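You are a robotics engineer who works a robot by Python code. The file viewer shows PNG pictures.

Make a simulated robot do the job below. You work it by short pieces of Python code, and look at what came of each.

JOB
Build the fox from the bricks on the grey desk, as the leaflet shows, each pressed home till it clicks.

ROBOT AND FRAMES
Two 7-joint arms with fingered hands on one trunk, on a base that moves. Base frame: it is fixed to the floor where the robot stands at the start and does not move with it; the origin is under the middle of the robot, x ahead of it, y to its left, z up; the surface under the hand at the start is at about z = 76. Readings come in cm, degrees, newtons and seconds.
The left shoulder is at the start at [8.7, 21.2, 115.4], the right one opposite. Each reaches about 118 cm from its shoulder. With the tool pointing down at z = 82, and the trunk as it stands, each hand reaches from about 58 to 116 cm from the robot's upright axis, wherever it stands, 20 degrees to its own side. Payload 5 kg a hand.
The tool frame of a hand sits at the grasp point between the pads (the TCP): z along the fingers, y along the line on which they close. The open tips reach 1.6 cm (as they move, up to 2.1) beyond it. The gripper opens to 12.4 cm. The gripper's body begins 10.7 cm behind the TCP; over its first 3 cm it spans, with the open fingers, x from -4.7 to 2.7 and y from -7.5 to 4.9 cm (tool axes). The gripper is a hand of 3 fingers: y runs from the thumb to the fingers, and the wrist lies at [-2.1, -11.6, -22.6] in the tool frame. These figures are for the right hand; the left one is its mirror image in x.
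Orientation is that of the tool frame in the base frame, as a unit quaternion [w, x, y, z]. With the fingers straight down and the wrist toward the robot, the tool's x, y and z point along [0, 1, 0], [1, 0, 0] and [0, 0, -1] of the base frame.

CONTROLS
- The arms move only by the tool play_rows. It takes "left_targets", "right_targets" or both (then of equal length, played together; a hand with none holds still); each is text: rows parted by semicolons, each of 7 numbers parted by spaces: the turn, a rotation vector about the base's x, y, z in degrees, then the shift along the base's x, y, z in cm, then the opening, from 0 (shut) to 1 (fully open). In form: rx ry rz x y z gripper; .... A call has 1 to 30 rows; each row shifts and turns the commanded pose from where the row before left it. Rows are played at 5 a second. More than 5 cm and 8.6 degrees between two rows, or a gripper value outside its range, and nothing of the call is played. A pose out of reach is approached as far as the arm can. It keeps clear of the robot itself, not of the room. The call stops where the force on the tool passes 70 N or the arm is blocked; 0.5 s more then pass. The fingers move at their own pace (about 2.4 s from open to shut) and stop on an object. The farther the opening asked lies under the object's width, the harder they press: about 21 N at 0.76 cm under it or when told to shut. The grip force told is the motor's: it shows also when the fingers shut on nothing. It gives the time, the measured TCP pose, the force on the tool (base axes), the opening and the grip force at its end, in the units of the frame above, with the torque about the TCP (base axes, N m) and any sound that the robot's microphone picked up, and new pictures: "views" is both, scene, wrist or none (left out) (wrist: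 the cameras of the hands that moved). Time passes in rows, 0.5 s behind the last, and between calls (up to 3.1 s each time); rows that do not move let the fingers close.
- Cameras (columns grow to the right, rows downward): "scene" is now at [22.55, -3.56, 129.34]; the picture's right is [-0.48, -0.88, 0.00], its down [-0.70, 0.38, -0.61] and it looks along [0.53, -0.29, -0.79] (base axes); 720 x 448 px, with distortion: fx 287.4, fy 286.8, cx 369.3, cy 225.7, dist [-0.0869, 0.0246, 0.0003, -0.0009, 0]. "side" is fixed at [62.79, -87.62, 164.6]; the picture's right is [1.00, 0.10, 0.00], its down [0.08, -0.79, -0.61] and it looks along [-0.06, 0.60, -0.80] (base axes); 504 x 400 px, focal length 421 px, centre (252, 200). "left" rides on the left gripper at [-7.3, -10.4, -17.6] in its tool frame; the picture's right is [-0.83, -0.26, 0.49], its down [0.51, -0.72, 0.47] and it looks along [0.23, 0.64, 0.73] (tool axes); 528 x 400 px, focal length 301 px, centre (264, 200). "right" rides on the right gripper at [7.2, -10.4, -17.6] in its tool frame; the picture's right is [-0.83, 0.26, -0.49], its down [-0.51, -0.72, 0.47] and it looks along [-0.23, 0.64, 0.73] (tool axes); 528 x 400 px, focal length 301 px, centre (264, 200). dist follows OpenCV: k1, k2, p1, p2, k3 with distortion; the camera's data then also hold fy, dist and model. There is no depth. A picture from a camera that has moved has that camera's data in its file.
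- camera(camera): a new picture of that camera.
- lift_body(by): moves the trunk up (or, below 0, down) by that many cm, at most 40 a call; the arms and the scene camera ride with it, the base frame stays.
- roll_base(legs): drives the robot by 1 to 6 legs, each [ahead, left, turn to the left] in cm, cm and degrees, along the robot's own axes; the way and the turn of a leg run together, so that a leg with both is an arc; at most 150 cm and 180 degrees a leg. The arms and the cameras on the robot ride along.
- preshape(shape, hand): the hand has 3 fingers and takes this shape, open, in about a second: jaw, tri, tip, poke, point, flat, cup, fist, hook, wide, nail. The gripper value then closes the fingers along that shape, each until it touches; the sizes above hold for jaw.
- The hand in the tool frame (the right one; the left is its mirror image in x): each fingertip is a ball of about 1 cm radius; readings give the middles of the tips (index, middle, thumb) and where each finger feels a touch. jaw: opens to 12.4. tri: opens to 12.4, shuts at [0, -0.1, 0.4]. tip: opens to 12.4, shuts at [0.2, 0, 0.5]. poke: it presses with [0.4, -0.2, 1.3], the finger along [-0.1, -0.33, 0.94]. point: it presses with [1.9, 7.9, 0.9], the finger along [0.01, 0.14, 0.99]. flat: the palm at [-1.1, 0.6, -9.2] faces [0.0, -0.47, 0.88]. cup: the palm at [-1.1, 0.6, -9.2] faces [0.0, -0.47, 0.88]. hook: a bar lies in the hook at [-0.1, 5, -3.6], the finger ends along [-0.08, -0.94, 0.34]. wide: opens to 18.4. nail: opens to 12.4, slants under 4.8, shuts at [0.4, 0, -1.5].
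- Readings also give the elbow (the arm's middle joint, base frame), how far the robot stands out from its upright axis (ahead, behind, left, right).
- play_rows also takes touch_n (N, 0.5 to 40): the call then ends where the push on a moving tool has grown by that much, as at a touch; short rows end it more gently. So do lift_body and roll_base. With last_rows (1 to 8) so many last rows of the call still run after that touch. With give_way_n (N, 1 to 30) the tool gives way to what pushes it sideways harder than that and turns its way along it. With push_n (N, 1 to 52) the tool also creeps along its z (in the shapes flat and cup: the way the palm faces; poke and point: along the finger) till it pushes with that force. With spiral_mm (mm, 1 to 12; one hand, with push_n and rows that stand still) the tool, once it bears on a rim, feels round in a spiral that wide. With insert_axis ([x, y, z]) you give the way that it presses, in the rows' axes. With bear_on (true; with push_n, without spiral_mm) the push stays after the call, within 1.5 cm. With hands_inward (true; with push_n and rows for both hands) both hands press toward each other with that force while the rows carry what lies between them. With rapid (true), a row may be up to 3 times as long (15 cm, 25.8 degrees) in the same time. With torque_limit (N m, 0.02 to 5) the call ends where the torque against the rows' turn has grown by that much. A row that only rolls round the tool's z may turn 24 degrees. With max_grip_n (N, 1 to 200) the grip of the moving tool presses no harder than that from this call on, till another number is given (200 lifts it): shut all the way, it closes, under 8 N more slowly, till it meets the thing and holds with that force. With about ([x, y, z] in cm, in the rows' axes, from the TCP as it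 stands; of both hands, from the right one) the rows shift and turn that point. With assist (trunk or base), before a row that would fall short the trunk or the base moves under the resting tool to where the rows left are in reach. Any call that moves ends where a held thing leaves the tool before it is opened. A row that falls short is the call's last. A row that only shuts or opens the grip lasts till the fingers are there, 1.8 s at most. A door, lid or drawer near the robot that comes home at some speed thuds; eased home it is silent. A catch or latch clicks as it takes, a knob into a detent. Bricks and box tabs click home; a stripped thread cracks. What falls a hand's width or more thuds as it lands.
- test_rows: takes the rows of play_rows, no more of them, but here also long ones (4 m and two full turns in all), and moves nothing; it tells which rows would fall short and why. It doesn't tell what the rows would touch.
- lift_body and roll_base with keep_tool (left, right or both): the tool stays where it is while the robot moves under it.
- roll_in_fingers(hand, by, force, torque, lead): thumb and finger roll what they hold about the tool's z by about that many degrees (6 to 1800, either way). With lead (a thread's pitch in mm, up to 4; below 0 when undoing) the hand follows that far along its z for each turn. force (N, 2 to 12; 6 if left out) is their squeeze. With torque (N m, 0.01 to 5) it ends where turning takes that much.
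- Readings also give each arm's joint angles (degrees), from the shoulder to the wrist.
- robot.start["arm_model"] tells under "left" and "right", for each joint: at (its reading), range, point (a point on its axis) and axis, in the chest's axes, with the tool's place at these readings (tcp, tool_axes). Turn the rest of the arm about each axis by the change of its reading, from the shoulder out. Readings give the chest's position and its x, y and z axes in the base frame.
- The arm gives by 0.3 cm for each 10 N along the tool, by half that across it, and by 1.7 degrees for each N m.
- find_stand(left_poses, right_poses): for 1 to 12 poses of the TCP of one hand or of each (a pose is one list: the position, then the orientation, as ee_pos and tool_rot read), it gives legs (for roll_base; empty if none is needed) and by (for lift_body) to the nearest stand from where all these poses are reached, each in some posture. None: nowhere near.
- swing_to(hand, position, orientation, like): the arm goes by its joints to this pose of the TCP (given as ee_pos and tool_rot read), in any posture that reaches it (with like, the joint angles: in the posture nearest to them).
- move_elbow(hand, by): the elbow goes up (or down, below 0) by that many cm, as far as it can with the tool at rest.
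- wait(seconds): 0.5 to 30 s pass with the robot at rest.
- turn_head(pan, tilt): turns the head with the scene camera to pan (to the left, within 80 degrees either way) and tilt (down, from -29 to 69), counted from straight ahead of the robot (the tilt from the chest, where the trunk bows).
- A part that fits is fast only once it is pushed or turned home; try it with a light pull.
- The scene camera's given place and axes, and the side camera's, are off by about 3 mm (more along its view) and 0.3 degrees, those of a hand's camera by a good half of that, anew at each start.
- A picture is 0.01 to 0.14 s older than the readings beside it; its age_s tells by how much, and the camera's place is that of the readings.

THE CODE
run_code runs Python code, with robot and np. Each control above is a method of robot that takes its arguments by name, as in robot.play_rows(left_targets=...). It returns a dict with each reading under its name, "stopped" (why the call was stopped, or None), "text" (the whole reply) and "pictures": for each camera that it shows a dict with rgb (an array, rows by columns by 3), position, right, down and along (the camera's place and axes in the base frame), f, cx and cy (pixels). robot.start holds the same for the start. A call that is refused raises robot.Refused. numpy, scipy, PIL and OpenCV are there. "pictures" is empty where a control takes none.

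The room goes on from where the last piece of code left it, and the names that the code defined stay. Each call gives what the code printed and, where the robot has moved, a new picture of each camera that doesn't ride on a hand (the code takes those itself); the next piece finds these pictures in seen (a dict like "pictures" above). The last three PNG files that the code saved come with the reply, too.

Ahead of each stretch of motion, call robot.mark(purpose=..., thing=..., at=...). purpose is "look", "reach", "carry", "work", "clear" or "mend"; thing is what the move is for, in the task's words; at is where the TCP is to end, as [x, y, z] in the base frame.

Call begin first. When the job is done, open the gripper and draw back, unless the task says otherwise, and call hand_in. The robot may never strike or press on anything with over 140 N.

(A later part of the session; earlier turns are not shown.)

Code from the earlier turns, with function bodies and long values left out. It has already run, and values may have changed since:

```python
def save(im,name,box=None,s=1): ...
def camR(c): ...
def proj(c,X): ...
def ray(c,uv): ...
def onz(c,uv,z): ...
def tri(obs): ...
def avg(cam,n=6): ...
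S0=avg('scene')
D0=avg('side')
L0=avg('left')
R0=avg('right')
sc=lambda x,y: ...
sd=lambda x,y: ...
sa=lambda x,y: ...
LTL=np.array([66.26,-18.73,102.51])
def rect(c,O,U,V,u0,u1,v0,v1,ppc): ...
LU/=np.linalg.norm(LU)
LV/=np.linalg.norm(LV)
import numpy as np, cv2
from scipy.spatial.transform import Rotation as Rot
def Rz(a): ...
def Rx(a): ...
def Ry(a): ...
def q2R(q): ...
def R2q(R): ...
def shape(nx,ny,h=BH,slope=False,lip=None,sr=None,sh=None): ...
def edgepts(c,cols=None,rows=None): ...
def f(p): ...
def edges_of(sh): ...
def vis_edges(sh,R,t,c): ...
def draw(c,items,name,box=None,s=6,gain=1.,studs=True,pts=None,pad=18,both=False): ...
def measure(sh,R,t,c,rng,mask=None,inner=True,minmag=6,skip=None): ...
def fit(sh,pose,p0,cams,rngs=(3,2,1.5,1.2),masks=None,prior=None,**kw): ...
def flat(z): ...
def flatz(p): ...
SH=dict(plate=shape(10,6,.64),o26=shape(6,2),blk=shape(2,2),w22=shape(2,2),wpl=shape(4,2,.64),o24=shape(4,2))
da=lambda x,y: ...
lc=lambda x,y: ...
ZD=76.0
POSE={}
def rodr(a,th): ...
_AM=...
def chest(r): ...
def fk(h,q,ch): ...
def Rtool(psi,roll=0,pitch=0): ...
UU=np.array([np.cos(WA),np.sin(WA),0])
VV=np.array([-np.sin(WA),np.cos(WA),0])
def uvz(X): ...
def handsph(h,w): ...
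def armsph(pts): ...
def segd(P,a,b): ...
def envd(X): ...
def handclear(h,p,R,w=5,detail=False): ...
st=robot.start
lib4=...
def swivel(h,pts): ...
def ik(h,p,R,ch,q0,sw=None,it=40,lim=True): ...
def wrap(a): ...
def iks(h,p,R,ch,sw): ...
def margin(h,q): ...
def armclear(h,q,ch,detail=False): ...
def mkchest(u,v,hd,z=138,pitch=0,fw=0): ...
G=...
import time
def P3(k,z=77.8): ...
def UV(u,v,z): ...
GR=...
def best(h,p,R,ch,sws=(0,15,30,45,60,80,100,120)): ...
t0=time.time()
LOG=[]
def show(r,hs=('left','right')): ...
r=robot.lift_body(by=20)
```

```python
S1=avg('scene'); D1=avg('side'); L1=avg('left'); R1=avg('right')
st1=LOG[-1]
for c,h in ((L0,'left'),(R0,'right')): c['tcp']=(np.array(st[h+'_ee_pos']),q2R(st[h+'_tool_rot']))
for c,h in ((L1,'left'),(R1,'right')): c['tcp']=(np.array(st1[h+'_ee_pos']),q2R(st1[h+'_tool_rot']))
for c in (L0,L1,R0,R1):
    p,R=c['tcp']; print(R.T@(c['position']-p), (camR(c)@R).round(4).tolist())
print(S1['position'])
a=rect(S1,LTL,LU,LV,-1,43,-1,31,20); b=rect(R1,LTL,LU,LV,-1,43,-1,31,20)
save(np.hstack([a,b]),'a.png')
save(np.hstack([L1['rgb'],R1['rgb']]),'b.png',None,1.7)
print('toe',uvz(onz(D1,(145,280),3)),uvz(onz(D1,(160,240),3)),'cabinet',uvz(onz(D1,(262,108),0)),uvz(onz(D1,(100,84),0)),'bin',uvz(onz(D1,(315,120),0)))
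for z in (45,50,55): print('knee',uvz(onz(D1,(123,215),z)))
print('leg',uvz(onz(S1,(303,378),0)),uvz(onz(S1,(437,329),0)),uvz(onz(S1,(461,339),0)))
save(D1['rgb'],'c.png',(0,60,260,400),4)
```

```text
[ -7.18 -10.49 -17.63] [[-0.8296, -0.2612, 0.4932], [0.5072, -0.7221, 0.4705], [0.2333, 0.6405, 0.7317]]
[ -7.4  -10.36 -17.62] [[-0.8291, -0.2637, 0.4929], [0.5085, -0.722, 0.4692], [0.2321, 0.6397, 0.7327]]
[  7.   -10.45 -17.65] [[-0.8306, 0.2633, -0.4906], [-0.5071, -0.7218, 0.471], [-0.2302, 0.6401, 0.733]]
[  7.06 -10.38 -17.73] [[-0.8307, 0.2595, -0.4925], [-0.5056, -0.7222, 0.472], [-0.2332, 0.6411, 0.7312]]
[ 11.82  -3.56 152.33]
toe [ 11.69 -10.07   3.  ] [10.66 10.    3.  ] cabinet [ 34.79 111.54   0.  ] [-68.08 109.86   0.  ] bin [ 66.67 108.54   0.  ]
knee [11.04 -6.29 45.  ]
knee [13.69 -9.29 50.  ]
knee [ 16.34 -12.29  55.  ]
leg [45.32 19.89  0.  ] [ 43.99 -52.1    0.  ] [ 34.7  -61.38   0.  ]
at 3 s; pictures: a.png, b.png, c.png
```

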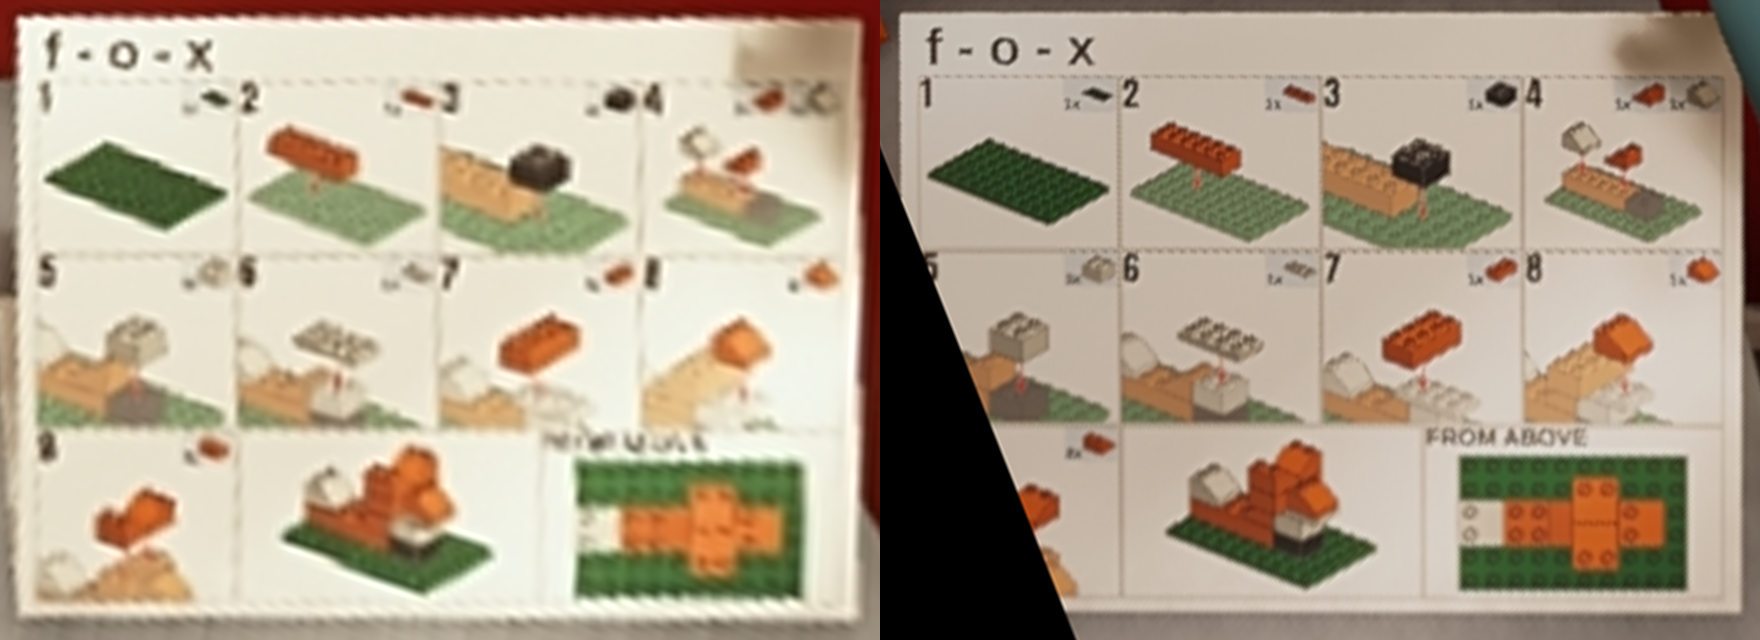

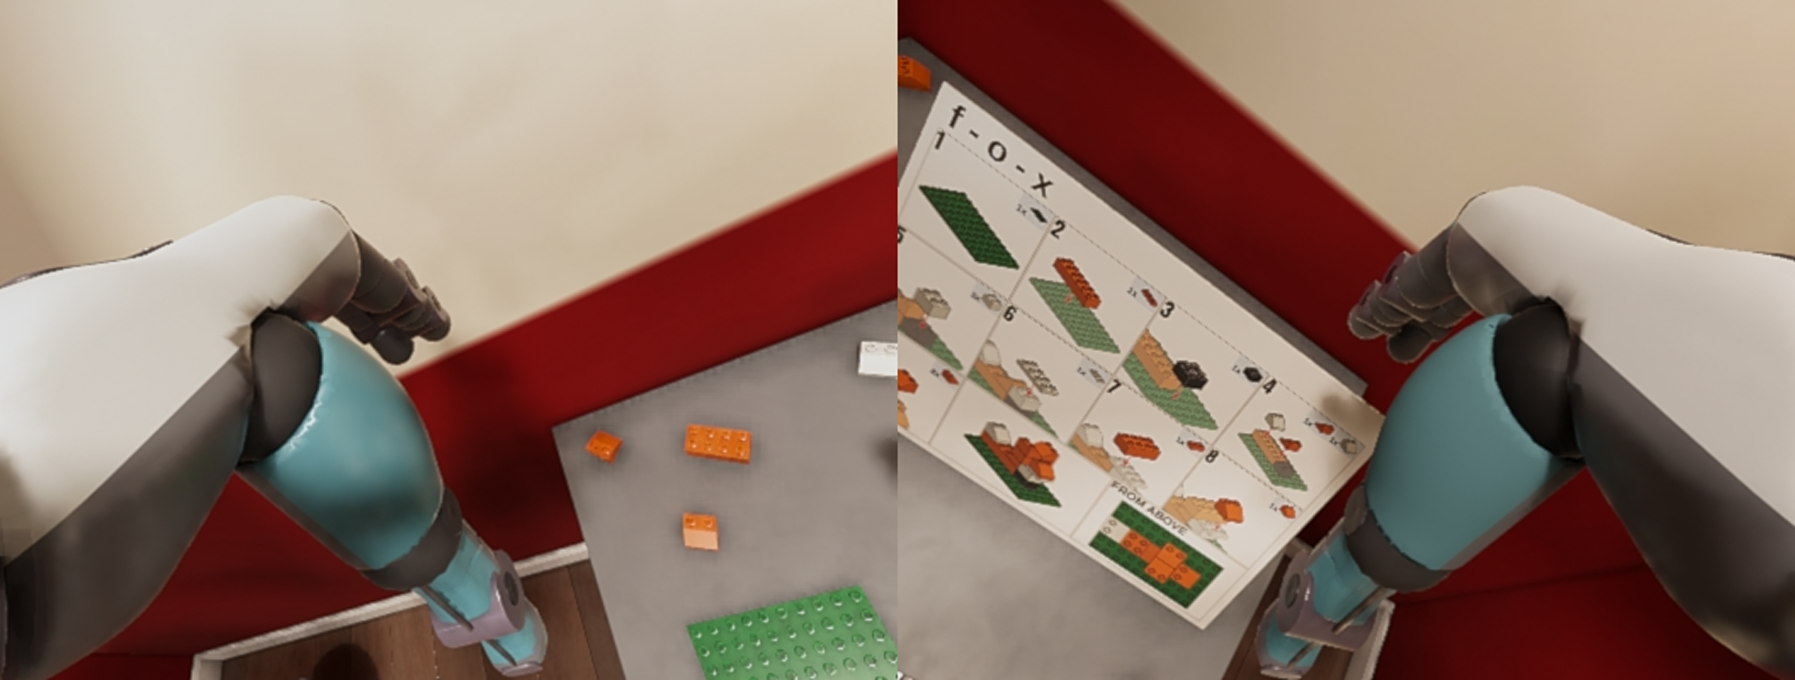

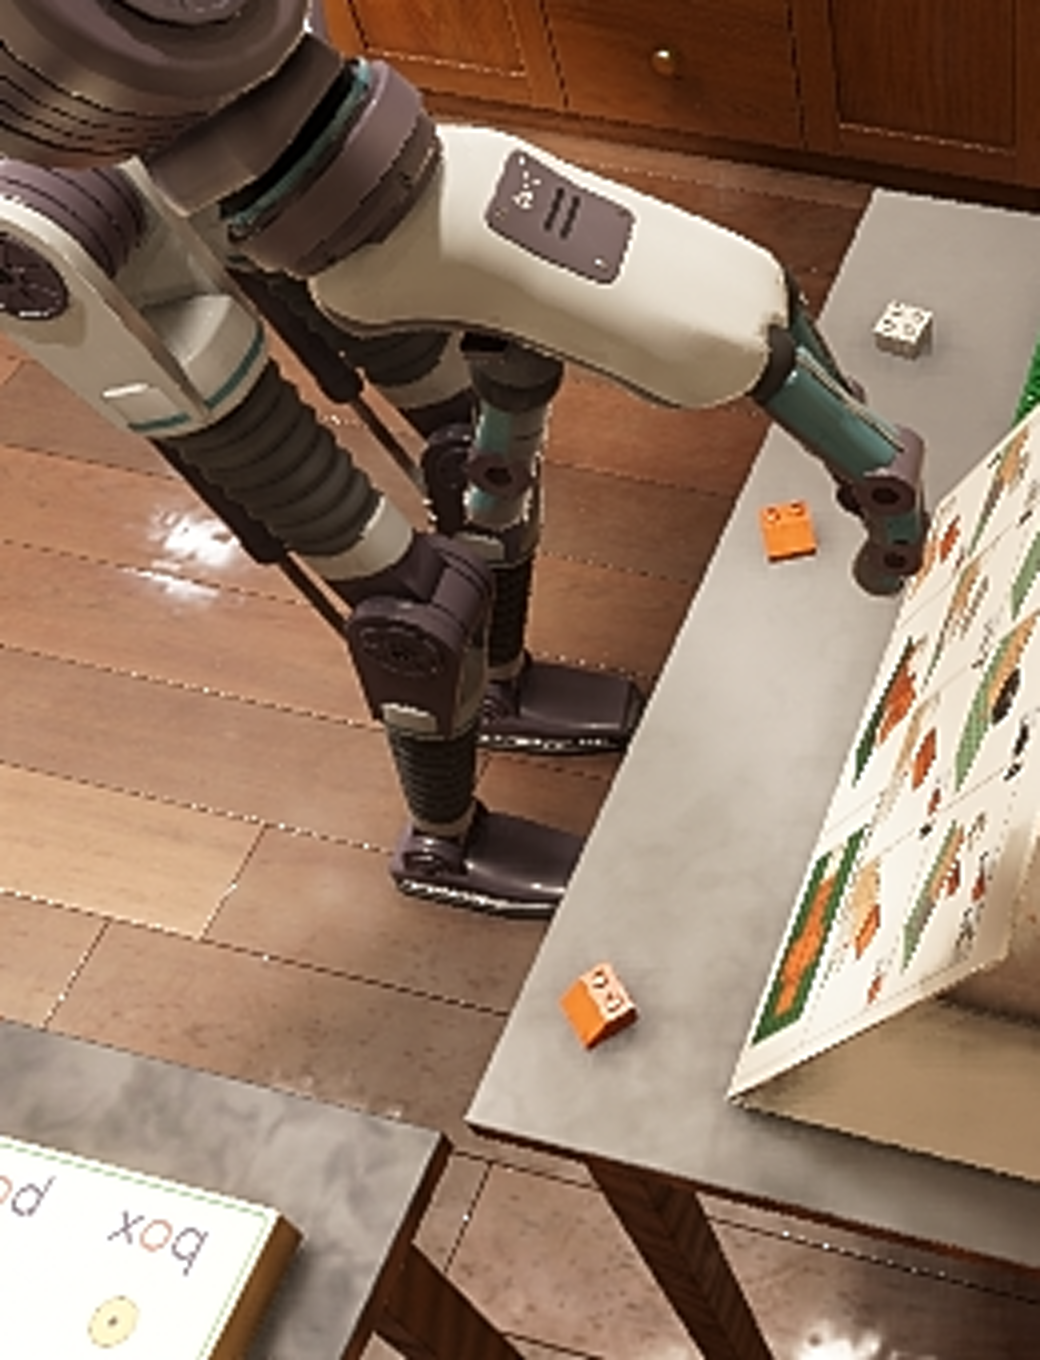

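```python
PL=np.array([61.3,-2.7,82.6])
def site(c,r_,z,PL_=None):
    P_=PL if PL_ is None else PL_
    return np.array([P_[0],P_[1],z])+Rz(P_[2])@np.array([(c-4.5)*1.6,(r_-2.5)*1.6,0])
f0=PL[2]-90
ALL=[('o26','left',P3('o26'),Rtool(-137,13)),('o26P','left',site(2.5,2.5,78.5),Rtool(f0-90,13)),
('blk','right',P3('blk'),Rtool(89)),('blkP','right',site(6.5,2.5,78.6),Rtool(f0)),
('blk','left',P3('blk'),Rtool(-91)),('blkP','left',site(6.5,2.5,78.6),Rtool(f0)),
('wsl','left',P3('wsl'),Rtool(49,5)),('wslP','left',site(.5,2.5,80.3),Rtool(f0,5)),
('wsl','right',P3('wsl'),Rtool(49,-5)),('wslP','right',site(.5,2.5,80.3),Rtool(f0,-5)),
('slD','left',P3('slD'),Rtool(37.5,-30)),('slDP','left',site(4.5,2.5,80.3),Rtool(f0,-30)),('slDear','left',site(5.5,1.5,84.8),Rtool(f0-90,-30)),
('slB','right',P3('slB'),Rtool(-49.6)),('slA','right',P3('slA'),Rtool(20.6)),('slA','left',P3('slA'),Rtool(20.6)),('slA2','left',P3('slA'),Rtool(-159.4)),
('earR','right',site(5.5,3.5,84.8),Rtool(f0+90)),('earL','left',site(5.5,1.5,84.8),Rtool(f0-90)),
('w22','left',P3('w22'),Rtool(-17)),('w22','right',P3('w22'),Rtool(-17)),('w22b','right',P3('w22'),Rtool(73)),
('wpl','left',P3('wpl'),Rtool(-93)),('o24','left',P3('o24'),Rtool(-37)),('slC','left',P3('slC'),Rtool(58,-15)),('slC','right',P3('slC'),Rtool(58,20))]
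for (u,v,hd) in [(14,-20,-14)]:
    ch=mkchest(u,v,hd,136.76,10.9,0); print('--',u,v,hd)
    for k,h,p,R in ALL:
        for sw in (50,70,100):
            qs=[q for q in iks(h,p,R,ch,sw) if margin(h,q)>0.5]
            print(k,h,sw,[(q.round().astype(int).tolist(),float(round(armclear(h,q,ch),1))) for q in qs])
```

```text
-- 14 -20 -14
o26 left 50 [([97, 7, -136, 68, -13, 34, 60], 3.9)]
o26 left 70 [([88, 14, -118, 68, 137, -40, -103], 4.1), ([88, 14, -118, 68, -43, 40, 77], 4.1)]
o26 left 100 [([72, 17, -88, 68, 104, -55, -91], -0.3), ([72, 17, -88, 68, -76, 55, 89], -0.3)]
o26P left 50 []
o26P left 70 [([68, 73, -102, 116, 83, -21, -54], 22.5), ([68, 73, -102, 116, -97, 21, 126], 22.4)]
o26P left 100 [([9, 61, -29, 116, 75, -47, -63], 20.6), ([9, 61, -29, 116, -105, 47, 117], 20.6)]
blk right 50 [([96, 33, -134, 67, 159, -48, -111], 6.4), ([96, 33, -134, 67, -21, 48, 69], 6.4)]
blk right 70 [([85, 39, -110, 67, 135, -54, -99], 7.0), ([85, 39, -110, 67, -45, 54, 81], 7.0)]
blk right 100 [([64, 39, -72, 67, 105, -69, -89], 7.7), ([64, 39, -72, 67, -75, 69, 91], 7.7)]
blkP right 50 []
blkP right 70 [([91, -18, -128, 91, 42, -74, 126], 9.6), ([91, -18, -128, 91, -138, 74, -54], 9.6)]
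blkP right 100 [([72, -8, -110, 91, 24, -86, 107], 6.0), ([72, -8, -110, 91, -156, 86, -73], 6.0)]
blk left 50 [([96, -2, -137, 65, 150, -14, -53], 4.9), ([96, -2, -137, 65, -30, 14, 127], 4.9)]
blk left 70 [([88, 4, -119, 65, 111, -22, -30], 3.8), ([88, 4, -119, 65, -69, 22, 150], 3.8)]
blk left 100 [([73, 8, -92, 65, 83, -39, -26], -1.2), ([73, 8, -92, 65, -97, 39, 154], -1.2)]
blkP left 50 []
blkP left 70 [([58, 75, -97, 126, 4, -55, 95], 22.4)]
blkP left 100 [([-4, 60, -23, 126, 11, -58, 62], 20.7)]
wsl left 50 [([100, 12, -138, 81, 72, -73, 142], 4.1), ([100, 12, -138, 81, -108, 73, -38], 4.1)]
wsl left 70 [([89, 20, -119, 81, 58, -85, 136], 2.9), ([89, 20, -119, 81, -122, 85, -44], 2.9)]
wsl left 100 [([70, 24, -88, 81, 35, -100, 122], -1.9), ([70, 24, -88, 81, -145, 100, -58], -1.9)]
wslP left 50 []
wslP left 70 [([84, 58, -125, 129, 8, -72, 106], 16.3)]
wslP left 100 [([31, 60, -64, 129, 5, -76, 77], 17.0)]
wsl right 50 [([99, 7, -137, 78, 56, -9, 44], 3.3), ([99, 7, -137, 78, -124, 9, -136], 3.3)]
wsl right 70 [([89, 15, -119, 78, 65, -21, 19], 1.8), ([89, 15, -119, 78, -115, 21, -161], 1.8)]
wsl right 100 [([71, 19, -90, 78, 59, -38, 0], -3.4)]
wslP right 50 [([105, -19, -138, 102, 48, -68, 135], 11.7), ([105, -19, -138, 102, -132, 68, -45], 11.6)]
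wslP right 70 [([93, -9, -128, 102, 40, -79, 123], 9.9), ([93, -9, -128, 102, -140, 79, -57], 9.9)]
wslP right 100 [([74, 1, -109, 102, 23, -92, 103], 5.8), ([74, 1, -109, 102, -157, 92, -77], 5.8)]
slD left 50 [([96, 56, -138, 97, 4, -44, 168], 19.0)]
slD left 70 [([71, 64, -102, 97, 7, -45, 146], 18.0)]
slD left 100 [([28, 57, -44, 97, 10, -49, 114], 16.4)]
slDP left 50 [([95, 76, -142, 120, -32, -25, 151], 21.2), ([95, 76, -142, 120, 148, 25, -28], 21.2)]
slDP left 70 [([15, 78, -52, 120, 1, -20, 106], 20.2)]
slDP left 100 [([-17, 56, -6, 120, 42, -32, 47], 18.5), ([-17, 56, -6, 120, -138, 32, -133], 18.5)]
slDear left 50 [([106, 56, -142, 92, 153, -55, -81], 13.2), ([106, 56, -142, 92, -27, 55, 99], 13.2)]
slDear left 70 [([83, 64, -107, 92, 132, -64, -68], 14.0), ([83, 64, -107, 92, -48, 64, 112], 14.0)]
slDear left 100 [([40, 59, -47, 92, 109, -83, -56], 14.9), ([40, 59, -47, 92, -71, 83, 124], 14.9)]
slB right 50 []
slB right 70 [([77, 53, -132, 136, 7, -94, 143], 21.7)]
slB right 100 [([29, 60, -77, 136, -4, -95, 114], 21.0)]
slA right 50 []
slA right 70 [([89, 8, -142, 129, 6, -76, 120], 11.8)]
slA right 100 [([69, 25, -121, 129, 1, -77, 91], 12.7)]
slA left 50 []
slA left 70 [([88, 12, -145, 133, -147, 100, -4], 10.8)]
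slA left 100 [([67, 31, -123, 133, 15, -112, 150], 16.4)]
slA2 left 50 [([102, 28, -146, 119, 117, -26, -92], 5.3), ([102, 28, -146, 119, -63, 26, 88], 5.3)]
slA2 left 70 [([88, 41, -127, 119, 99, -43, -83], 5.6), ([88, 41, -127, 119, -81, 43, 97], 5.6)]
slA2 left 100 [([54, 48, -86, 119, 85, -70, -82], 6.2), ([54, 48, -86, 119, -95, 70, 98], 6.2)]
earR right 50 [([107, -10, -135, 95, 69, -8, 28], 5.0), ([107, -10, -135, 95, -111, 8, -152], 5.0)]
earR right 70 [([96, -2, -122, 95, 74, -22, 10], 4.0), ([96, -2, -122, 95, -106, 22, -170], 4.0)]
earR right 100 [([76, 6, -100, 95, 67, -44, -4], 3.1)]
earL left 50 [([-61, 116, 25, 111, 141, -23, -90], 23.6), ([-61, 116, 25, 111, -39, 23, 90], 23.7)]
earL left 70 [([85, 75, -110, 111, 112, -37, -70], 24.6), ([85, 75, -110, 111, -68, 37, 110], 24.6)]
earL left 100 [([17, 65, -26, 111, 92, -62, -63], 25.7), ([17, 65, -26, 111, -88, 62, 117], 25.7)]
w22 left 50 [([73, 75, -131, 136, -18, -60, 106], 22.2), ([73, 75, -131, 136, 162, 60, -74], 22.2)]
w22 left 70 [([-2, 75, -49, 136, -12, -55, 84], 21.8)]
w22 left 100 [([-31, 51, -9, 136, 1, -52, 49], 21.1)]
w22 right 50 []
w22 right 70 []
w22 right 100 [([71, -12, -120, 103, 28, -102, 130], 6.6), ([71, -12, -120, 104, -152, 102, -50], 6.6)]
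w22b right 50 [([102, -16, -142, 107, 6, -28, 101], 11.9)]
w22b right 70 [([91, -5, -131, 107, 23, -32, 68], 9.7), ([91, -5, -131, 107, -157, 32, -112], 9.7)]
w22b right 100 [([72, 7, -111, 107, 34, -45, 33], 6.0), ([72, 7, -111, 107, -146, 45, -147], 6.0)]
wpl left 50 [([100, 24, -138, 83, 157, -15, -78], 5.8), ([100, 24, -138, 83, -23, 15, 102], 5.8)]
wpl left 70 [([88, 31, -117, 83, 115, -25, -48], 5.0), ([88, 31, -117, 83, -65, 25, 132], 5.0)]
wpl left 100 [([66, 34, -81, 83, 87, -45, -42], 3.3), ([66, 34, -81, 83, -93, 45, 138], 3.3)]
o24 left 50 [([102, 50, -141, 97, 14, -17, 90], 15.3)]
o24 left 70 [([82, 59, -111, 97, 39, -25, 50], 16.1), ([82, 59, -111, 97, -141, 25, -130], 16.1)]
o24 left 100 [([42, 56, -56, 97, 47, -41, 19], 17.2), ([42, 56, -56, 97, -133, 41, -161], 17.2)]
slC left 50 [([101, 45, -144, 112, -147, 73, -6], 9.7)]
slC left 70 [([82, 55, -118, 112, 26, -81, 159], 10.5), ([82, 55, -118, 112, -154, 81, -21], 10.6)]
slC left 100 [([39, 56, -64, 112, 12, -90, 134], 10.9)]
slC right 50 [([94, -13, -138, 62, -4, 19, 125], 1.3)]
slC right 70 [([86, -6, -122, 62, 134, -24, -28], 0.1), ([86, -6, -122, 62, -46, 24, 152], 0.1)]
slC right 100 [([72, -1, -97, 62, 97, -38, -15], -4.3), ([72, -1, -97, 62, -83, 38, 165], -4.3)]
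at 3 s; pictures: none, as the robot has not moved
```

```python
BU,BV,BHD=14,-22,-14
chN=mkchest(BU,BV,BHD,136.76,10.9,0); bN=UU*BU+VV*BV
ch1=chest(st1); q1=np.array(st1['left_joint angles'])
def simswing(h,qa,qb,ch,n=11,w=12.4):
    pa=fk(h,qa,ch)[0]; pb=fk(h,qb,ch)[0]
    for s in np.linspace(0,1,n):
        q=qa+(qb-qa)*s; p,R,pts,ax=fk(h,q,ch)
        print('%.1f'%s,uvz(p),'dev %.1f'%segd(p[None],pa,pb)[0],'el',uvz(pts[3]),'hand',handclear(h,p,R,w,True),'arm',armclear(h,q,ch,True))
for tgt in [UV(74,-20,112)]:
    pT=Rz(-BHD)@(tgt-bN); RT=Rz(-BHD)@Rtool(-137,13); print(pT)
    for sw in (45,55,65):
        qs=iks('left',pT,RT,ch1,sw); print(sw,[q.round() for q in qs])
    for q in iks('left',pT,RT,ch1,55): simswing('left',q1,q,ch1); print()
print(bN)
```

```text
[ 59.47   8.21 112.  ]
45 [array([ 139.,   32., -146.,  106.,  169.,  -43., -115.]), array([ 139.,   32., -146.,  106.,  -11.,   43.,   65.]), array([ -41.,  148.,   34.,  106.,  169.,  -43., -115.])]
55 [array([ 133.,   38., -136.,  106.,  156.,  -45., -104.]), array([ 133.,   38., -136.,  106.,  -24.,   45.,   76.]), array([ -47.,  142.,   44.,  106.,  156.,  -45., -104.]), array([-47., 142.,  44., 106., -24.,  45.,  76.])]
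65 [array([ 125.,   43., -125.,  106.,  143.,  -49.,  -94.]), array([ 125.,   43., -125.,  106.,  -37.,   49.,   86.]), array([-55., 137.,  55., 106., 143., -49., -94.]), array([-55., 137.,  55., 106., -37.,  49.,  86.])]
0.0 [ 70.25  15.22 122.22] dev 0.0 el [ 37.23  41.19 115.28] hand (np.float64(12.2), 11, 'wall') arm (np.float64(29.9), 0, 'wall')
0.1 [ 68.32   9.94 121.82] dev 5.5 el [ 38.71  42.38 119.61] hand (np.float64(14.0), 13, 'wall') arm (np.float64(30.1), 0, 'wall')
0.2 [ 65.81   6.49 120.35] dev 9.2 el [ 39.66  43.56 123.99] hand (np.float64(17.6), 13, 'wall') arm (np.float64(30.3), 0, 'wall')
0.3 [ 63.12   4.75 118.28] dev 11.1 el [ 40.09  44.75 128.37] hand (np.float64(15.1), 11, 'leaflet') arm (np.float64(30.4), 0, 'wall')
0.4 [ 60.48   4.41 116.03] dev 11.7 el [ 40.01  45.94 132.71] hand (np.float64(13.4), 13, 'leaflet') arm (np.float64(30.3), 0, 'wall')
0.5 [ 58.07   5.12 113.99] dev 11.3 el [ 39.42  47.14 136.95] hand (np.float64(13.9), 13, 'leaflet') arm (np.float64(30.0), 0, 'wall')
0.6 [ 56.11   6.51 112.4 ] dev 10.1 el [ 38.35  48.35 141.05] hand (np.float64(16.2), 13, 'leaflet') arm (np.float64(29.6), 0, 'wall')
0.7 [ 54.85   8.28 111.42] dev 8.7 el [ 36.82  49.57 144.95] hand (np.float64(18.6), 13, 'leaflet') arm (np.float64(29.1), 0, 'wall')
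0.8 [ 54.6   10.36 111.06] dev 6.9 el [ 34.83  50.78 148.62] hand (np.float64(20.5), 13, 'leaflet') arm (np.float64(28.9), 0, 'wall')
0.9 [ 55.56  12.94 111.28] dev 4.2 el [ 32.43  51.97 152.01] hand (np.float64(21.9), 13, 'leaflet') arm (np.float64(29.0), 0, 'wall')
1.0 [ 57.73  16.46 112.  ] dev 0.0 el [ 29.65  53.15 155.06] hand (np.float64(23.5), 13, 'leaflet') arm (np.float64(29.6), 0, 'wall')

0.0 [ 70.25  15.22 122.22] dev 0.0 el [ 37.23  41.19 115.28] hand (np.float64(12.2), 11, 'wall') arm (np.float64(29.9), 0, 'wall')
0.1 [ 75.77  10.63 126.83] dev 8.5 el [ 38.71  42.38 119.61] hand (np.float64(7.7), 11, 'wall') arm (np.float64(30.1), 0, 'wall')
0.2 [ 79.3    5.61 131.36] dev 16.1 el [ 39.66  43.56 123.99] hand (np.float64(5.5), 13, 'wall') arm (np.float64(30.3), 0, 'wall')
0.3 [ 80.7    0.38 134.8 ] dev 22.1 el [ 40.09  44.75 128.37] hand (np.float64(5.6), 13, 'wall') arm (np.float64(30.4), 0, 'wall')
0.4 [ 80.15  -4.47 136.23] dev 26.1 el [ 40.01  45.95 132.71] hand (np.float64(7.6), 13, 'wall') arm (np.float64(30.3), 0, 'wall')
0.5 [ 78.1   -8.05 135.15] dev 27.8 el [ 39.42  47.15 136.95] hand (np.float64(11.1), 13, 'wall') arm (np.float64(30.0), 0, 'wall')
0.6 [ 75.07  -9.39 131.64] dev 26.8 el [ 38.35  48.36 141.04] hand (np.float64(15.4), 13, 'wall') arm (np.float64(29.6), 0, 'wall')
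0.7 [ 71.46  -7.69 126.4 ] dev 23.3 el [ 36.81  49.57 144.95] hand (np.float64(19.6), 15, 'wall') arm (np.float64(29.1), 0, 'wall')
0.8 [ 67.44  -2.59 120.54] dev 18.0 el [ 34.83  50.78 148.62] hand (np.float64(20.5), 11, 'leaflet') arm (np.float64(28.9), 0, 'wall')
0.9 [ 62.94   5.71 115.36] dev 10.3 el [ 32.43  51.98 152.  ] hand (np.float64(18.2), 13, 'leaflet') arm (np.float64(29.0), 0, 'wall')
1.0 [ 57.73  16.46 112.  ] dev 0.0 el [ 29.64  53.16 155.06] hand (np.float64(23.5), 13, 'leaflet') arm (np.float64(29.6), 0, 'wall')

0.0 [ 70.25  15.22 122.22] dev 0.0 el [ 37.23  41.19 115.28] hand (np.float64(12.2), 11, 'wall') arm (np.float64(29.9), 0, 'wall')
0.1 [ 66.12  28.05 111.96] dev 13.2 el [ 27.85  49.68 110.6 ] hand (np.float64(16.1), 13, 'wall') arm (np.float64(30.9), 0, 'wall')
0.2 [ 59.25  39.75 105.22] dev 24.3 el [ 17.31  56.83 109.83] hand (np.float64(22.8), 13, 'wall') arm (np.float64(35.7), 0, 'wall')
0.3 [ 51.68  49.68 102.7 ] dev 35.0 el [  7.41  62.46 113.17] hand (np.float64(30.4), 13, 'wall') arm (np.float64(42.3), 0, 'wall')
0.4 [ 45.5   57.11 104.18] dev 43.2 el [ -0.14  66.43 120.06] hand (np.float64(36.8), 13, 'wall') arm (np.float64(48.2), 0, 'wall')
0.5 [ 42.37  61.25 108.48] dev 47.5 el [ -4.03  68.67 129.29] hand (np.float64(40.5), 13, 'wall') arm (np.float64(51.4), 0, 'wall')
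0.6 [ 43.04  61.33 113.68] dev 47.2 el [ -3.59  69.14 139.2 ] hand (np.float64(40.9), 13, 'wall') arm (np.float64(50.8), 0, 'wall')
0.7 [ 47.03  56.75 117.67] dev 42.1 el [  1.1   67.81 148.03] hand (np.float64(38.6), 13, 'wall') arm (np.float64(46.7), 0, 'wall')
0.8 [ 52.53  47.33 118.78] dev 32.0 el [  9.19  64.67 154.22] hand (np.float64(35.3), 13, 'wall') arm (np.float64(40.3), 0, 'wall')
0.9 [ 56.94  33.52 116.55] dev 17.6 el [ 19.29  59.76 156.69] hand (np.float64(29.5), 0, 'wall') arm (np.float64(33.9), 0, 'wall')
1.0 [ 57.73  16.46 112.  ] dev 0.0 el [ 29.64  53.15 155.07] hand (np.float64(23.5), 13, 'leaflet') arm (np.float64(29.6), 0, 'wall')

0.0 [ 70.25  15.22 122.22] dev 0.0 el [ 37.23  41.19 115.28] hand (np.float64(12.2), 11, 'wall') arm (np.float64(29.9), 0, 'wall')
0.1 [ 73.53  31.71 115.51] dev 17.9 el [ 27.85  49.68 110.6 ] hand (np.float64(9.6), 11, 'wall') arm (np.float64(30.9), 0, 'wall')
0.2 [ 72.12  49.29 112.08] dev 34.8 el [ 17.31  56.83 109.83] hand (np.float64(12.1), 11, 'wall') arm (np.float64(35.7), 0, 'wall')
0.3 [ 67.87  64.43 113.71] dev 48.8 el [  7.41  62.45 113.17] hand (np.float64(17.4), 11, 'wall') arm (np.float64(42.3), 0, 'wall')
0.4 [ 63.98  73.87 120.03] dev 58.1 el [ -0.14  66.43 120.06] hand (np.float64(21.9), 11, 'wall') arm (np.float64(48.2), 0, 'wall')
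0.5 [ 63.02  75.68 128.16] dev 60.8 el [ -4.03  68.67 129.28] hand (np.float64(23.2), 11, 'wall') arm (np.float64(51.4), 0, 'wall')
0.6 [ 65.29  69.82 134.06] dev 56.1 el [ -3.59  69.14 139.19] hand (np.float64(21.5), 11, 'wall') arm (np.float64(50.8), 0, 'wall')
0.7 [ 68.56  58.07 134.7 ] dev 44.7 el [  1.1   67.82 148.02] hand (np.float64(18.8), 13, 'wall') arm (np.float64(46.7), 0, 'wall')
0.8 [ 69.54  43.35 129.62] dev 29.1 el [  9.19  64.68 154.21] hand (np.float64(18.9), 13, 'wall') arm (np.float64(40.3), 0, 'wall')
0.9 [ 65.95  28.74 120.96] dev 13.3 el [ 19.29  59.76 156.68] hand (np.float64(24.3), 13, 'wall') arm (np.float64(33.9), 0, 'wall')
1.0 [ 57.73  16.46 112.  ] dev 0.0 el [ 29.64  53.16 155.06] hand (np.float64(23.5), 13, 'leaflet') arm (np.float64(29.6), 0, 'wall')

[ 10.78 -23.74   0.  ]
at 3 s; pictures: none, as the robot has not moved
```

```python
tgt=UV(74,-20,112); pT=Rz(-BHD)@(tgt-bN); RT=Rz(-BHD)@Rtool(-137,13)
robot.mark(purpose='reach',thing='orange 2x6 brick',at=tgt.round(1).tolist())
r=robot.swing_to(hand='left',position=pT.round(2).tolist(),orientation=R2q(RT),like=[131,39,-134,106,153,-46,-102]); show(r,('left',))
if r['stopped'] is None:
    d=Rz(7)@bN
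    r=robot.roll_base(legs=[[float(d[0]),float(d[1]),-14.2]]); show(r)
```

```text
t: 7.1
left_ee_pos: [59.49, 8.11, 111.94]
left_tool_rot: [0.033, 0.953, -0.28, 0.109]
left_contact_force: [-0.9, 0.0, -0.1]
left_ft_torque: [0.01, -0.02, 0.0]
left_width: 12.37
left_grasp_force: 0.1
left_shape: jaw
left_fingertips: [[-0.86, 7.05, 0.39], [1.56, 7.23, 0.53], [0.01, -7.2, 0.21]]
left_joint angles: [126.5, 41.7, -127.6, 105.5, 145.8, -48.3, -95.9]
left_elbow: [36.7, 50.73, 151.06]
trunk travel left (down, up): [-54.7, 1.7]
robot x, y, heading: [-0.0, -0.0, 0.2]
stands out: [70.0, 26.0, 60.4, 62.3]
chest position: [-0.13, 0.03, 136.93]
chest axes: [[0.9831, 0.0, -0.1831], [0.0, 1.0, 0.0002], [0.1831, -0.0002, 0.9831]]
head pan, tilt: [-28.5, 52.6]
t: 9.9
left_ee_pos: [70.48, -30.19, 112.01]
left_tool_rot: [0.046, 0.911, -0.396, 0.106]
left_contact_force: [-0.8, 1.2, -0.5]
left_ft_torque: [-0.04, -0.01, 0.01]
left_width: 12.37
left_grasp_force: 0.1
left_shape: jaw
left_fingertips: [[-0.86, 7.05, 0.39], [1.56, 7.23, 0.53], [0.01, -7.2, 0.21]]
left_joint angles: [126.5, 41.7, -127.6, 105.5, 145.7, -48.3, -95.8]
left_elbow: [58.59, 16.89, 150.8]
right_ee_pos: [44.65, -84.15, 117.57]
right_tool_rot: [-0.001, 0.789, 0.614, -0.002]
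right_contact_force: [0.1, -0.1, 0.6]
right_ft_torque: [-0.01, 0.01, 0.01]
right_width: 12.38
right_grasp_force: 0.1
right_shape: jaw
right_fingertips: [[0.94, 7.12, 0.39], [-1.64, 7.22, 0.49], [0.02, -7.15, 0.19]]
right_joint angles: [6.7, 143.6, -32.8, 128.4, 59.6, -1.7, 73.0]
right_elbow: [5.37, -75.14, 173.43]
trunk travel left (down, up): [-54.8, 1.6]
robot x, y, heading: [10.56, -23.89, -14.3]
stands out: [69.9, 26.0, 60.6, 62.1]
chest position: [10.66, -23.48, 136.97]
chest axes: [[0.9532, -0.2411, -0.1824], [0.245, 0.9695, -0.0013], [0.1771, -0.0435, 0.9832]]
head pan, tilt: [-28.5, 52.6]
at 10 s; pictures: scene, side
```

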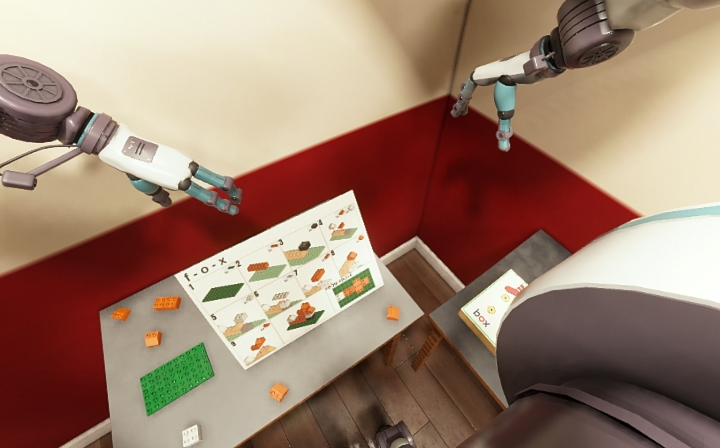

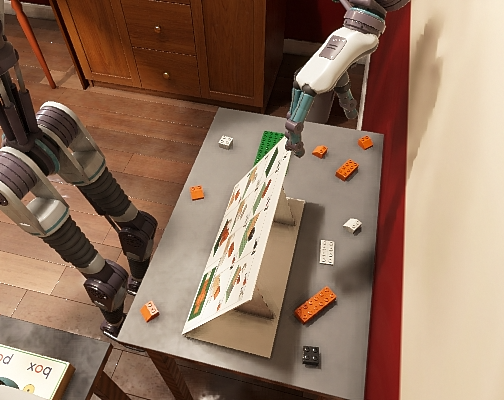

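```python
lib5=r'''
MNT={'left':[], 'right':[]}
def addmount(h,c,r):
    p,R=np.array(r[h+'_ee_pos']),q2R(r[h+'_tool_rot']); MNT[h].append((R.T@(c['position']-p),camR(c)@R))
def mount(h):
    t=np.mean([m[0] for m in MNT[h]],0); Q=Rot.from_matrix([m[1] for m in MNT[h]]).mean().as_matrix(); return t,Q
MFIX={}
def tcp_of(h,c):
    t,Q=MFIX[h]; R=Q.T@Rot.from_matrix(camR(c)).as_matrix(); return c['position']-R@t,R
def eul(R):
    """psi, roll, pitch of Rtool"""
    M=np.array([[0,1,0],[1,0,0],[0,0,-1.]]).T@R
    a=Rot.from_matrix(M).as_euler('ZXY',degrees=True); return np.array([-a[0],a[2],a[1]])
def smooth_path(way,step=3.0,rstep=7.0,ease=True,rnd=3.):
    """way: list of (p,R,g); returns dense list of (p,R,g), corners rounded"""
    Ps=[];Rs=[];Gs=[];T=[]
    for (pa,Ra,ga),(pb,Rb,gb) in zip(way[:-1],way[1:]):
        rv=Rot.from_matrix(Rb@Ra.T).as_rotvec(); L=max(np.linalg.norm(pb-pa)/step,np.degrees(np.linalg.norm(rv))/rstep,abs(gb-ga)/0.085,.05)
        n=max(2,int(L*20))
        for s in np.arange(n)/n:
            Ps.append(pa+(pb-pa)*s); Rs.append(Rot.from_rotvec(rv*s).as_matrix()@Ra); Gs.append(ga+(gb-ga)*s)
    Ps.append(way[-1][0]);Rs.append(way[-1][1]);Gs.append(way[-1][2])
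    Ps=np.array(Ps);Gs=np.array(Gs);Q=Rot.from_matrix(Rs).as_quat()
    for i in range(1,len(Q)):
        if Q[i]@Q[i-1]<0: Q[i]*=-1
    k=int(rnd*20/2)*2+1 if ease else 1
    def sm(A):
        A=np.asarray(A,float).reshape(len(A),-1); A=np.vstack([np.repeat(A[:1],k-1,0),A,np.repeat(A[-1:],k-1,0)])
        return np.stack([np.convolve(A[:,j],np.ones(k)/k,'valid') for j in range(A.shape[1])],1)
    Ps,Q,Gs=sm(Ps),sm(Q),sm(Gs)[:,0]; n=int(np.ceil((len(Ps)-1)/20)); idx=np.round(np.linspace(0,len(Ps)-1,n+1)).astype(int)
    return [(Ps[i],Rot.from_quat(Q[i]).as_matrix(),float(np.clip(Gs[i],0,1))) for i in idx]
def to_rows(path):
    rows=[]
    for (pa,Ra,ga),(pb,Rb,gb) in zip(path[:-1],path[1:]):
        rv=np.degrees(Rot.from_matrix(Rb@Ra.T).as_rotvec()); rows.append(' '.join('%.3f'%v for v in np.r_[rv,pb-pa,gb]))
    return rows
def check(h,path,r,sw=None,w=None,every=1):
    ch=chest(r); q=np.array(r[h+'_joint angles'],float); s0=swivel(h,fk(h,q,ch)[2])
    for i,(p,R,g) in enumerate(path):
        q2,ok=ik(h,p,R,ch,q,s0 if sw is None else sw)
        if not ok: q2,ok=ik(h,p,R,ch,q,None)
        q=q2
        if i%every==0 or i==len(path)-1: print(i,uvz(p).round(1),eul(R).round(),'g%.2f'%g,ok,q.round().astype(int),'sw%.0f'%swivel(h,fk(h,q,ch)[2]),'hand %.1f %d %s'%handclear(h,p,R,(g*12.4 if w is None else w),True),'arm %.1f %d %s'%armclear(h,q,ch,True))
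def brief(r,h):
    LOG.append(r); p,R=np.array(r[h+'_ee_pos']),q2R(r[h+'_tool_rot']); ch=chest(r); q=np.array(r[h+'_joint angles'])
    print('t',r['t'],'stopped',r['stopped'],'| p',p,'eul',eul(R),'F',r[h+'_contact_force'],'T',r[h+'_ft_torque'],'w',r[h+'_width'],'gf',r[h+'_grasp_force'])
    print('   q',q,'sw %.0f'%swivel(h,fk(h,q,ch)[2]),'tips',r[h+'_fingertips'],'hand %.1f %d %s'%handclear(h,p,R,r[h+'_width'],True),'arm %.1f %d %s'%armclear(h,q,ch,True))
    known=('t:','left_ee','left_tool','left_contact_force:','left_ft_torque:','left_width','left_grasp','left_shape','left_fingertips','left_joint','left_elbow','right_ee','right_tool','right_contact_force:','right_ft_torque:','right_width','right_grasp','right_shape','right_fingertips','right_joint','right_elbow','trunk','robot x','stands','chest','head')
    for l in r['text'].split('\n'):
        if not l.startswith(known): print('   >>',l)
PICS=[]
def snap(h,n=4):
    c=avg(h,n); r=LOG[-1]; addmount(h,c,r); c['hand']=h; c['read']=r; PICS.append(c); return c
def cur(h):
    return tcp_of(h,robot.camera(camera=h)['pictures'][h])
def play(h,path,**kw):
    rows=to_rows(path); r=None
    for i in range(0,len(rows),30):
        r=robot.play_rows(**{h+'_targets':'; '.join(rows[i:i+30])},**kw); brief(r,h)
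        if r['stopped']: break
    return r
def test(h,path): print(robot.test_rows(**{h+'_targets':'; '.join(to_rows(path)[:30])})['text'])
'''
open('lib5.py','w').write(lib5); exec(lib5)
addmount('left',L0,st);addmount('left',L1,st1);addmount('right',R0,st);addmount('right',R1,st1)
L2=snap('left'); R2=snap('right')
# both hands are mirror images: pool the readings
Mx=np.diag([-1,1,1.])
def pooled():
    ts=[m[0] for m in MNT['left']]+[Mx@m[0] for m in MNT['right']]; Qs=[m[1] for m in MNT['left']]+[Mx@m[1]@Mx for m in MNT['right']]
    return np.mean(ts,0),Rot.from_matrix(Qs).mean().as_matrix(),np.std(ts,0),len(ts)
t,Q,sd_,n=pooled(); print(t,Q.round(4).tolist(),sd_)
MFIX['left']=(np.array([-7.25,-10.42,-17.63]),Q); MFIX['right']=(Mx@MFIX['left'][0],Mx@Q@Mx)
p,R=cur('left'); print(p,eul(R))
for c in (L0,L1): pp,RR=tcp_of('left',c); print(pp,eul(RR))
for c in (R0,R1): pp,RR=tcp_of('right',c); print(pp,eul(RR))
its=[(SH[k],*flat(ZD)(POSE[k])) for k in ('o26','blk','wpl','wsl')]
draw(L2,its,'a.png',(0,0,528,400),2.5)
Rg=Rtool(POSE['o26'][2]-180,13)
way=[(p,R,1),(UV(79,-29,104),Rg,1),(P3('o26',86),Rg,0.95)]
path=smooth_path(way); check('left',path,LOG[-1]); test('left',path)
```

```text
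[ -7.2  -10.43 -17.63] [[-0.8301, -0.2622, 0.492], [0.5073, -0.7214, 0.4714], [0.2313, 0.641, 0.7319]] [0.15 0.05 0.1 ]
[ 71.8  -27.28 109.8 ] [-136.24    9.04    9.51]
[ 71.45   5.3  102.38] [ 0.07 -0.09 -0.01]
[ 71.61   5.3  122.12] [-0.03  0.05  0.23]
[ 47.65 -50.64  97.34] [ 0.03 -0.08 -0.07]
[ 47.85 -50.7  117.38] [-0.07 -0.27  0.02]
0 [ 74.9 -17.  109.8] [-136.    9.   10.] g1.00 True [ 126   41 -127  106  133  -51  -85] sw63 hand 6.5 11 leaflet arm 9.9 0 wall
1 [ 75.  -17.4 109.6] [-136.    9.    9.] g1.00 True [ 125   41 -127  106  133  -51  -85] sw63 hand 6.4 11 leaflet arm 9.8 0 wall
2 [ 75.4 -18.5 109. ] [-136.   10.    8.] g1.00 True [ 124   40 -126  104  134  -50  -86] sw63 hand 6.0 11 leaflet arm 9.2 0 wall
3 [ 76.1 -20.5 108.1] [-136.   10.    7.] g1.00 True [ 122   38 -126  102  135  -49  -88] sw63 hand 5.5 11 leaflet arm 8.3 0 wall
4 [ 77.  -23.  106.9] [-136.   11.    5.] g1.00 True [ 120   36 -125  100  138  -48  -90] sw63 hand 4.7 0 wall arm 7.1 0 wall
5 [ 77.8 -25.5 105.7] [-137.   12.    3.] g1.00 True [ 117   33 -124   97  140  -47  -92] sw63 hand 3.6 0 wall arm 6.0 0 wall
6 [ 78.5 -27.7 104.2] [-137.   12.    1.] g1.00 True [ 115   31 -123   94  142  -46  -94] sw63 hand 2.7 0 wall arm 5.1 0 wall
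7 [ 78.9 -29.6 102.3] [-137.   13.    0.] g0.99 True [ 113   29 -123   92  143  -44  -96] sw63 hand 2.2 0 wall arm 4.6 0 wall
8 [ 79. -31. 100.] [-137.   13.    0.] g0.99 True [ 111   27 -123   90  143  -43  -97] sw63 hand 2.0 0 wall arm 4.3 0 wall
9 [ 79.1 -32.3  97.4] [-137.   13.    0.] g0.98 True [ 108   26 -123   88  143  -42  -97] sw63 hand 2.0 0 wall arm 4.2 0 wall
10 [ 79.1 -33.6  94.9] [-137.   13.    0.] g0.97 True [ 106   24 -123   86  143  -41  -98] sw63 hand 2.0 0 wall arm 4.1 0 wall
11 [ 79.1 -34.9  92.3] [-137.   13.    0.] g0.97 True [ 104   22 -123   84  143  -40  -99] sw63 hand 1.9 0 wall arm 4.1 0 wall
12 [ 79.1 -36.3  89.6] [-137.   13.    0.] g0.96 True [ 101   20 -123   81  143  -39 -100] sw63 hand 1.9 0 wall arm 4.0 0 wall
13 [ 79.1 -37.3  87.6] [-137.   13.    0.] g0.95 True [ 100   18 -123   79  143  -38 -101] sw63 hand 1.9 0 wall arm 4.0 0 wall
14 [ 79.2 -37.9  86.4] [-137.   13.    0.] g0.95 True [  98   17 -123   78  144  -38 -102] sw63 hand 1.9 0 wall arm 3.9 0 wall
15 [ 79.2 -38.1  86. ] [-137.   13.    0.] g0.95 True [  98   17 -123   77  144  -38 -102] sw63 hand 1.9 0 wall arm 3.9 0 wall
every row is in reach
left fingertips at the last pose, as now bent (base frame): [[65.9, -56.0, 88.7], [67.5, -57.8, 89.4], [77.0, -47.2, 86.8]]
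at 10 s; pictures: scene, side, a.png
```

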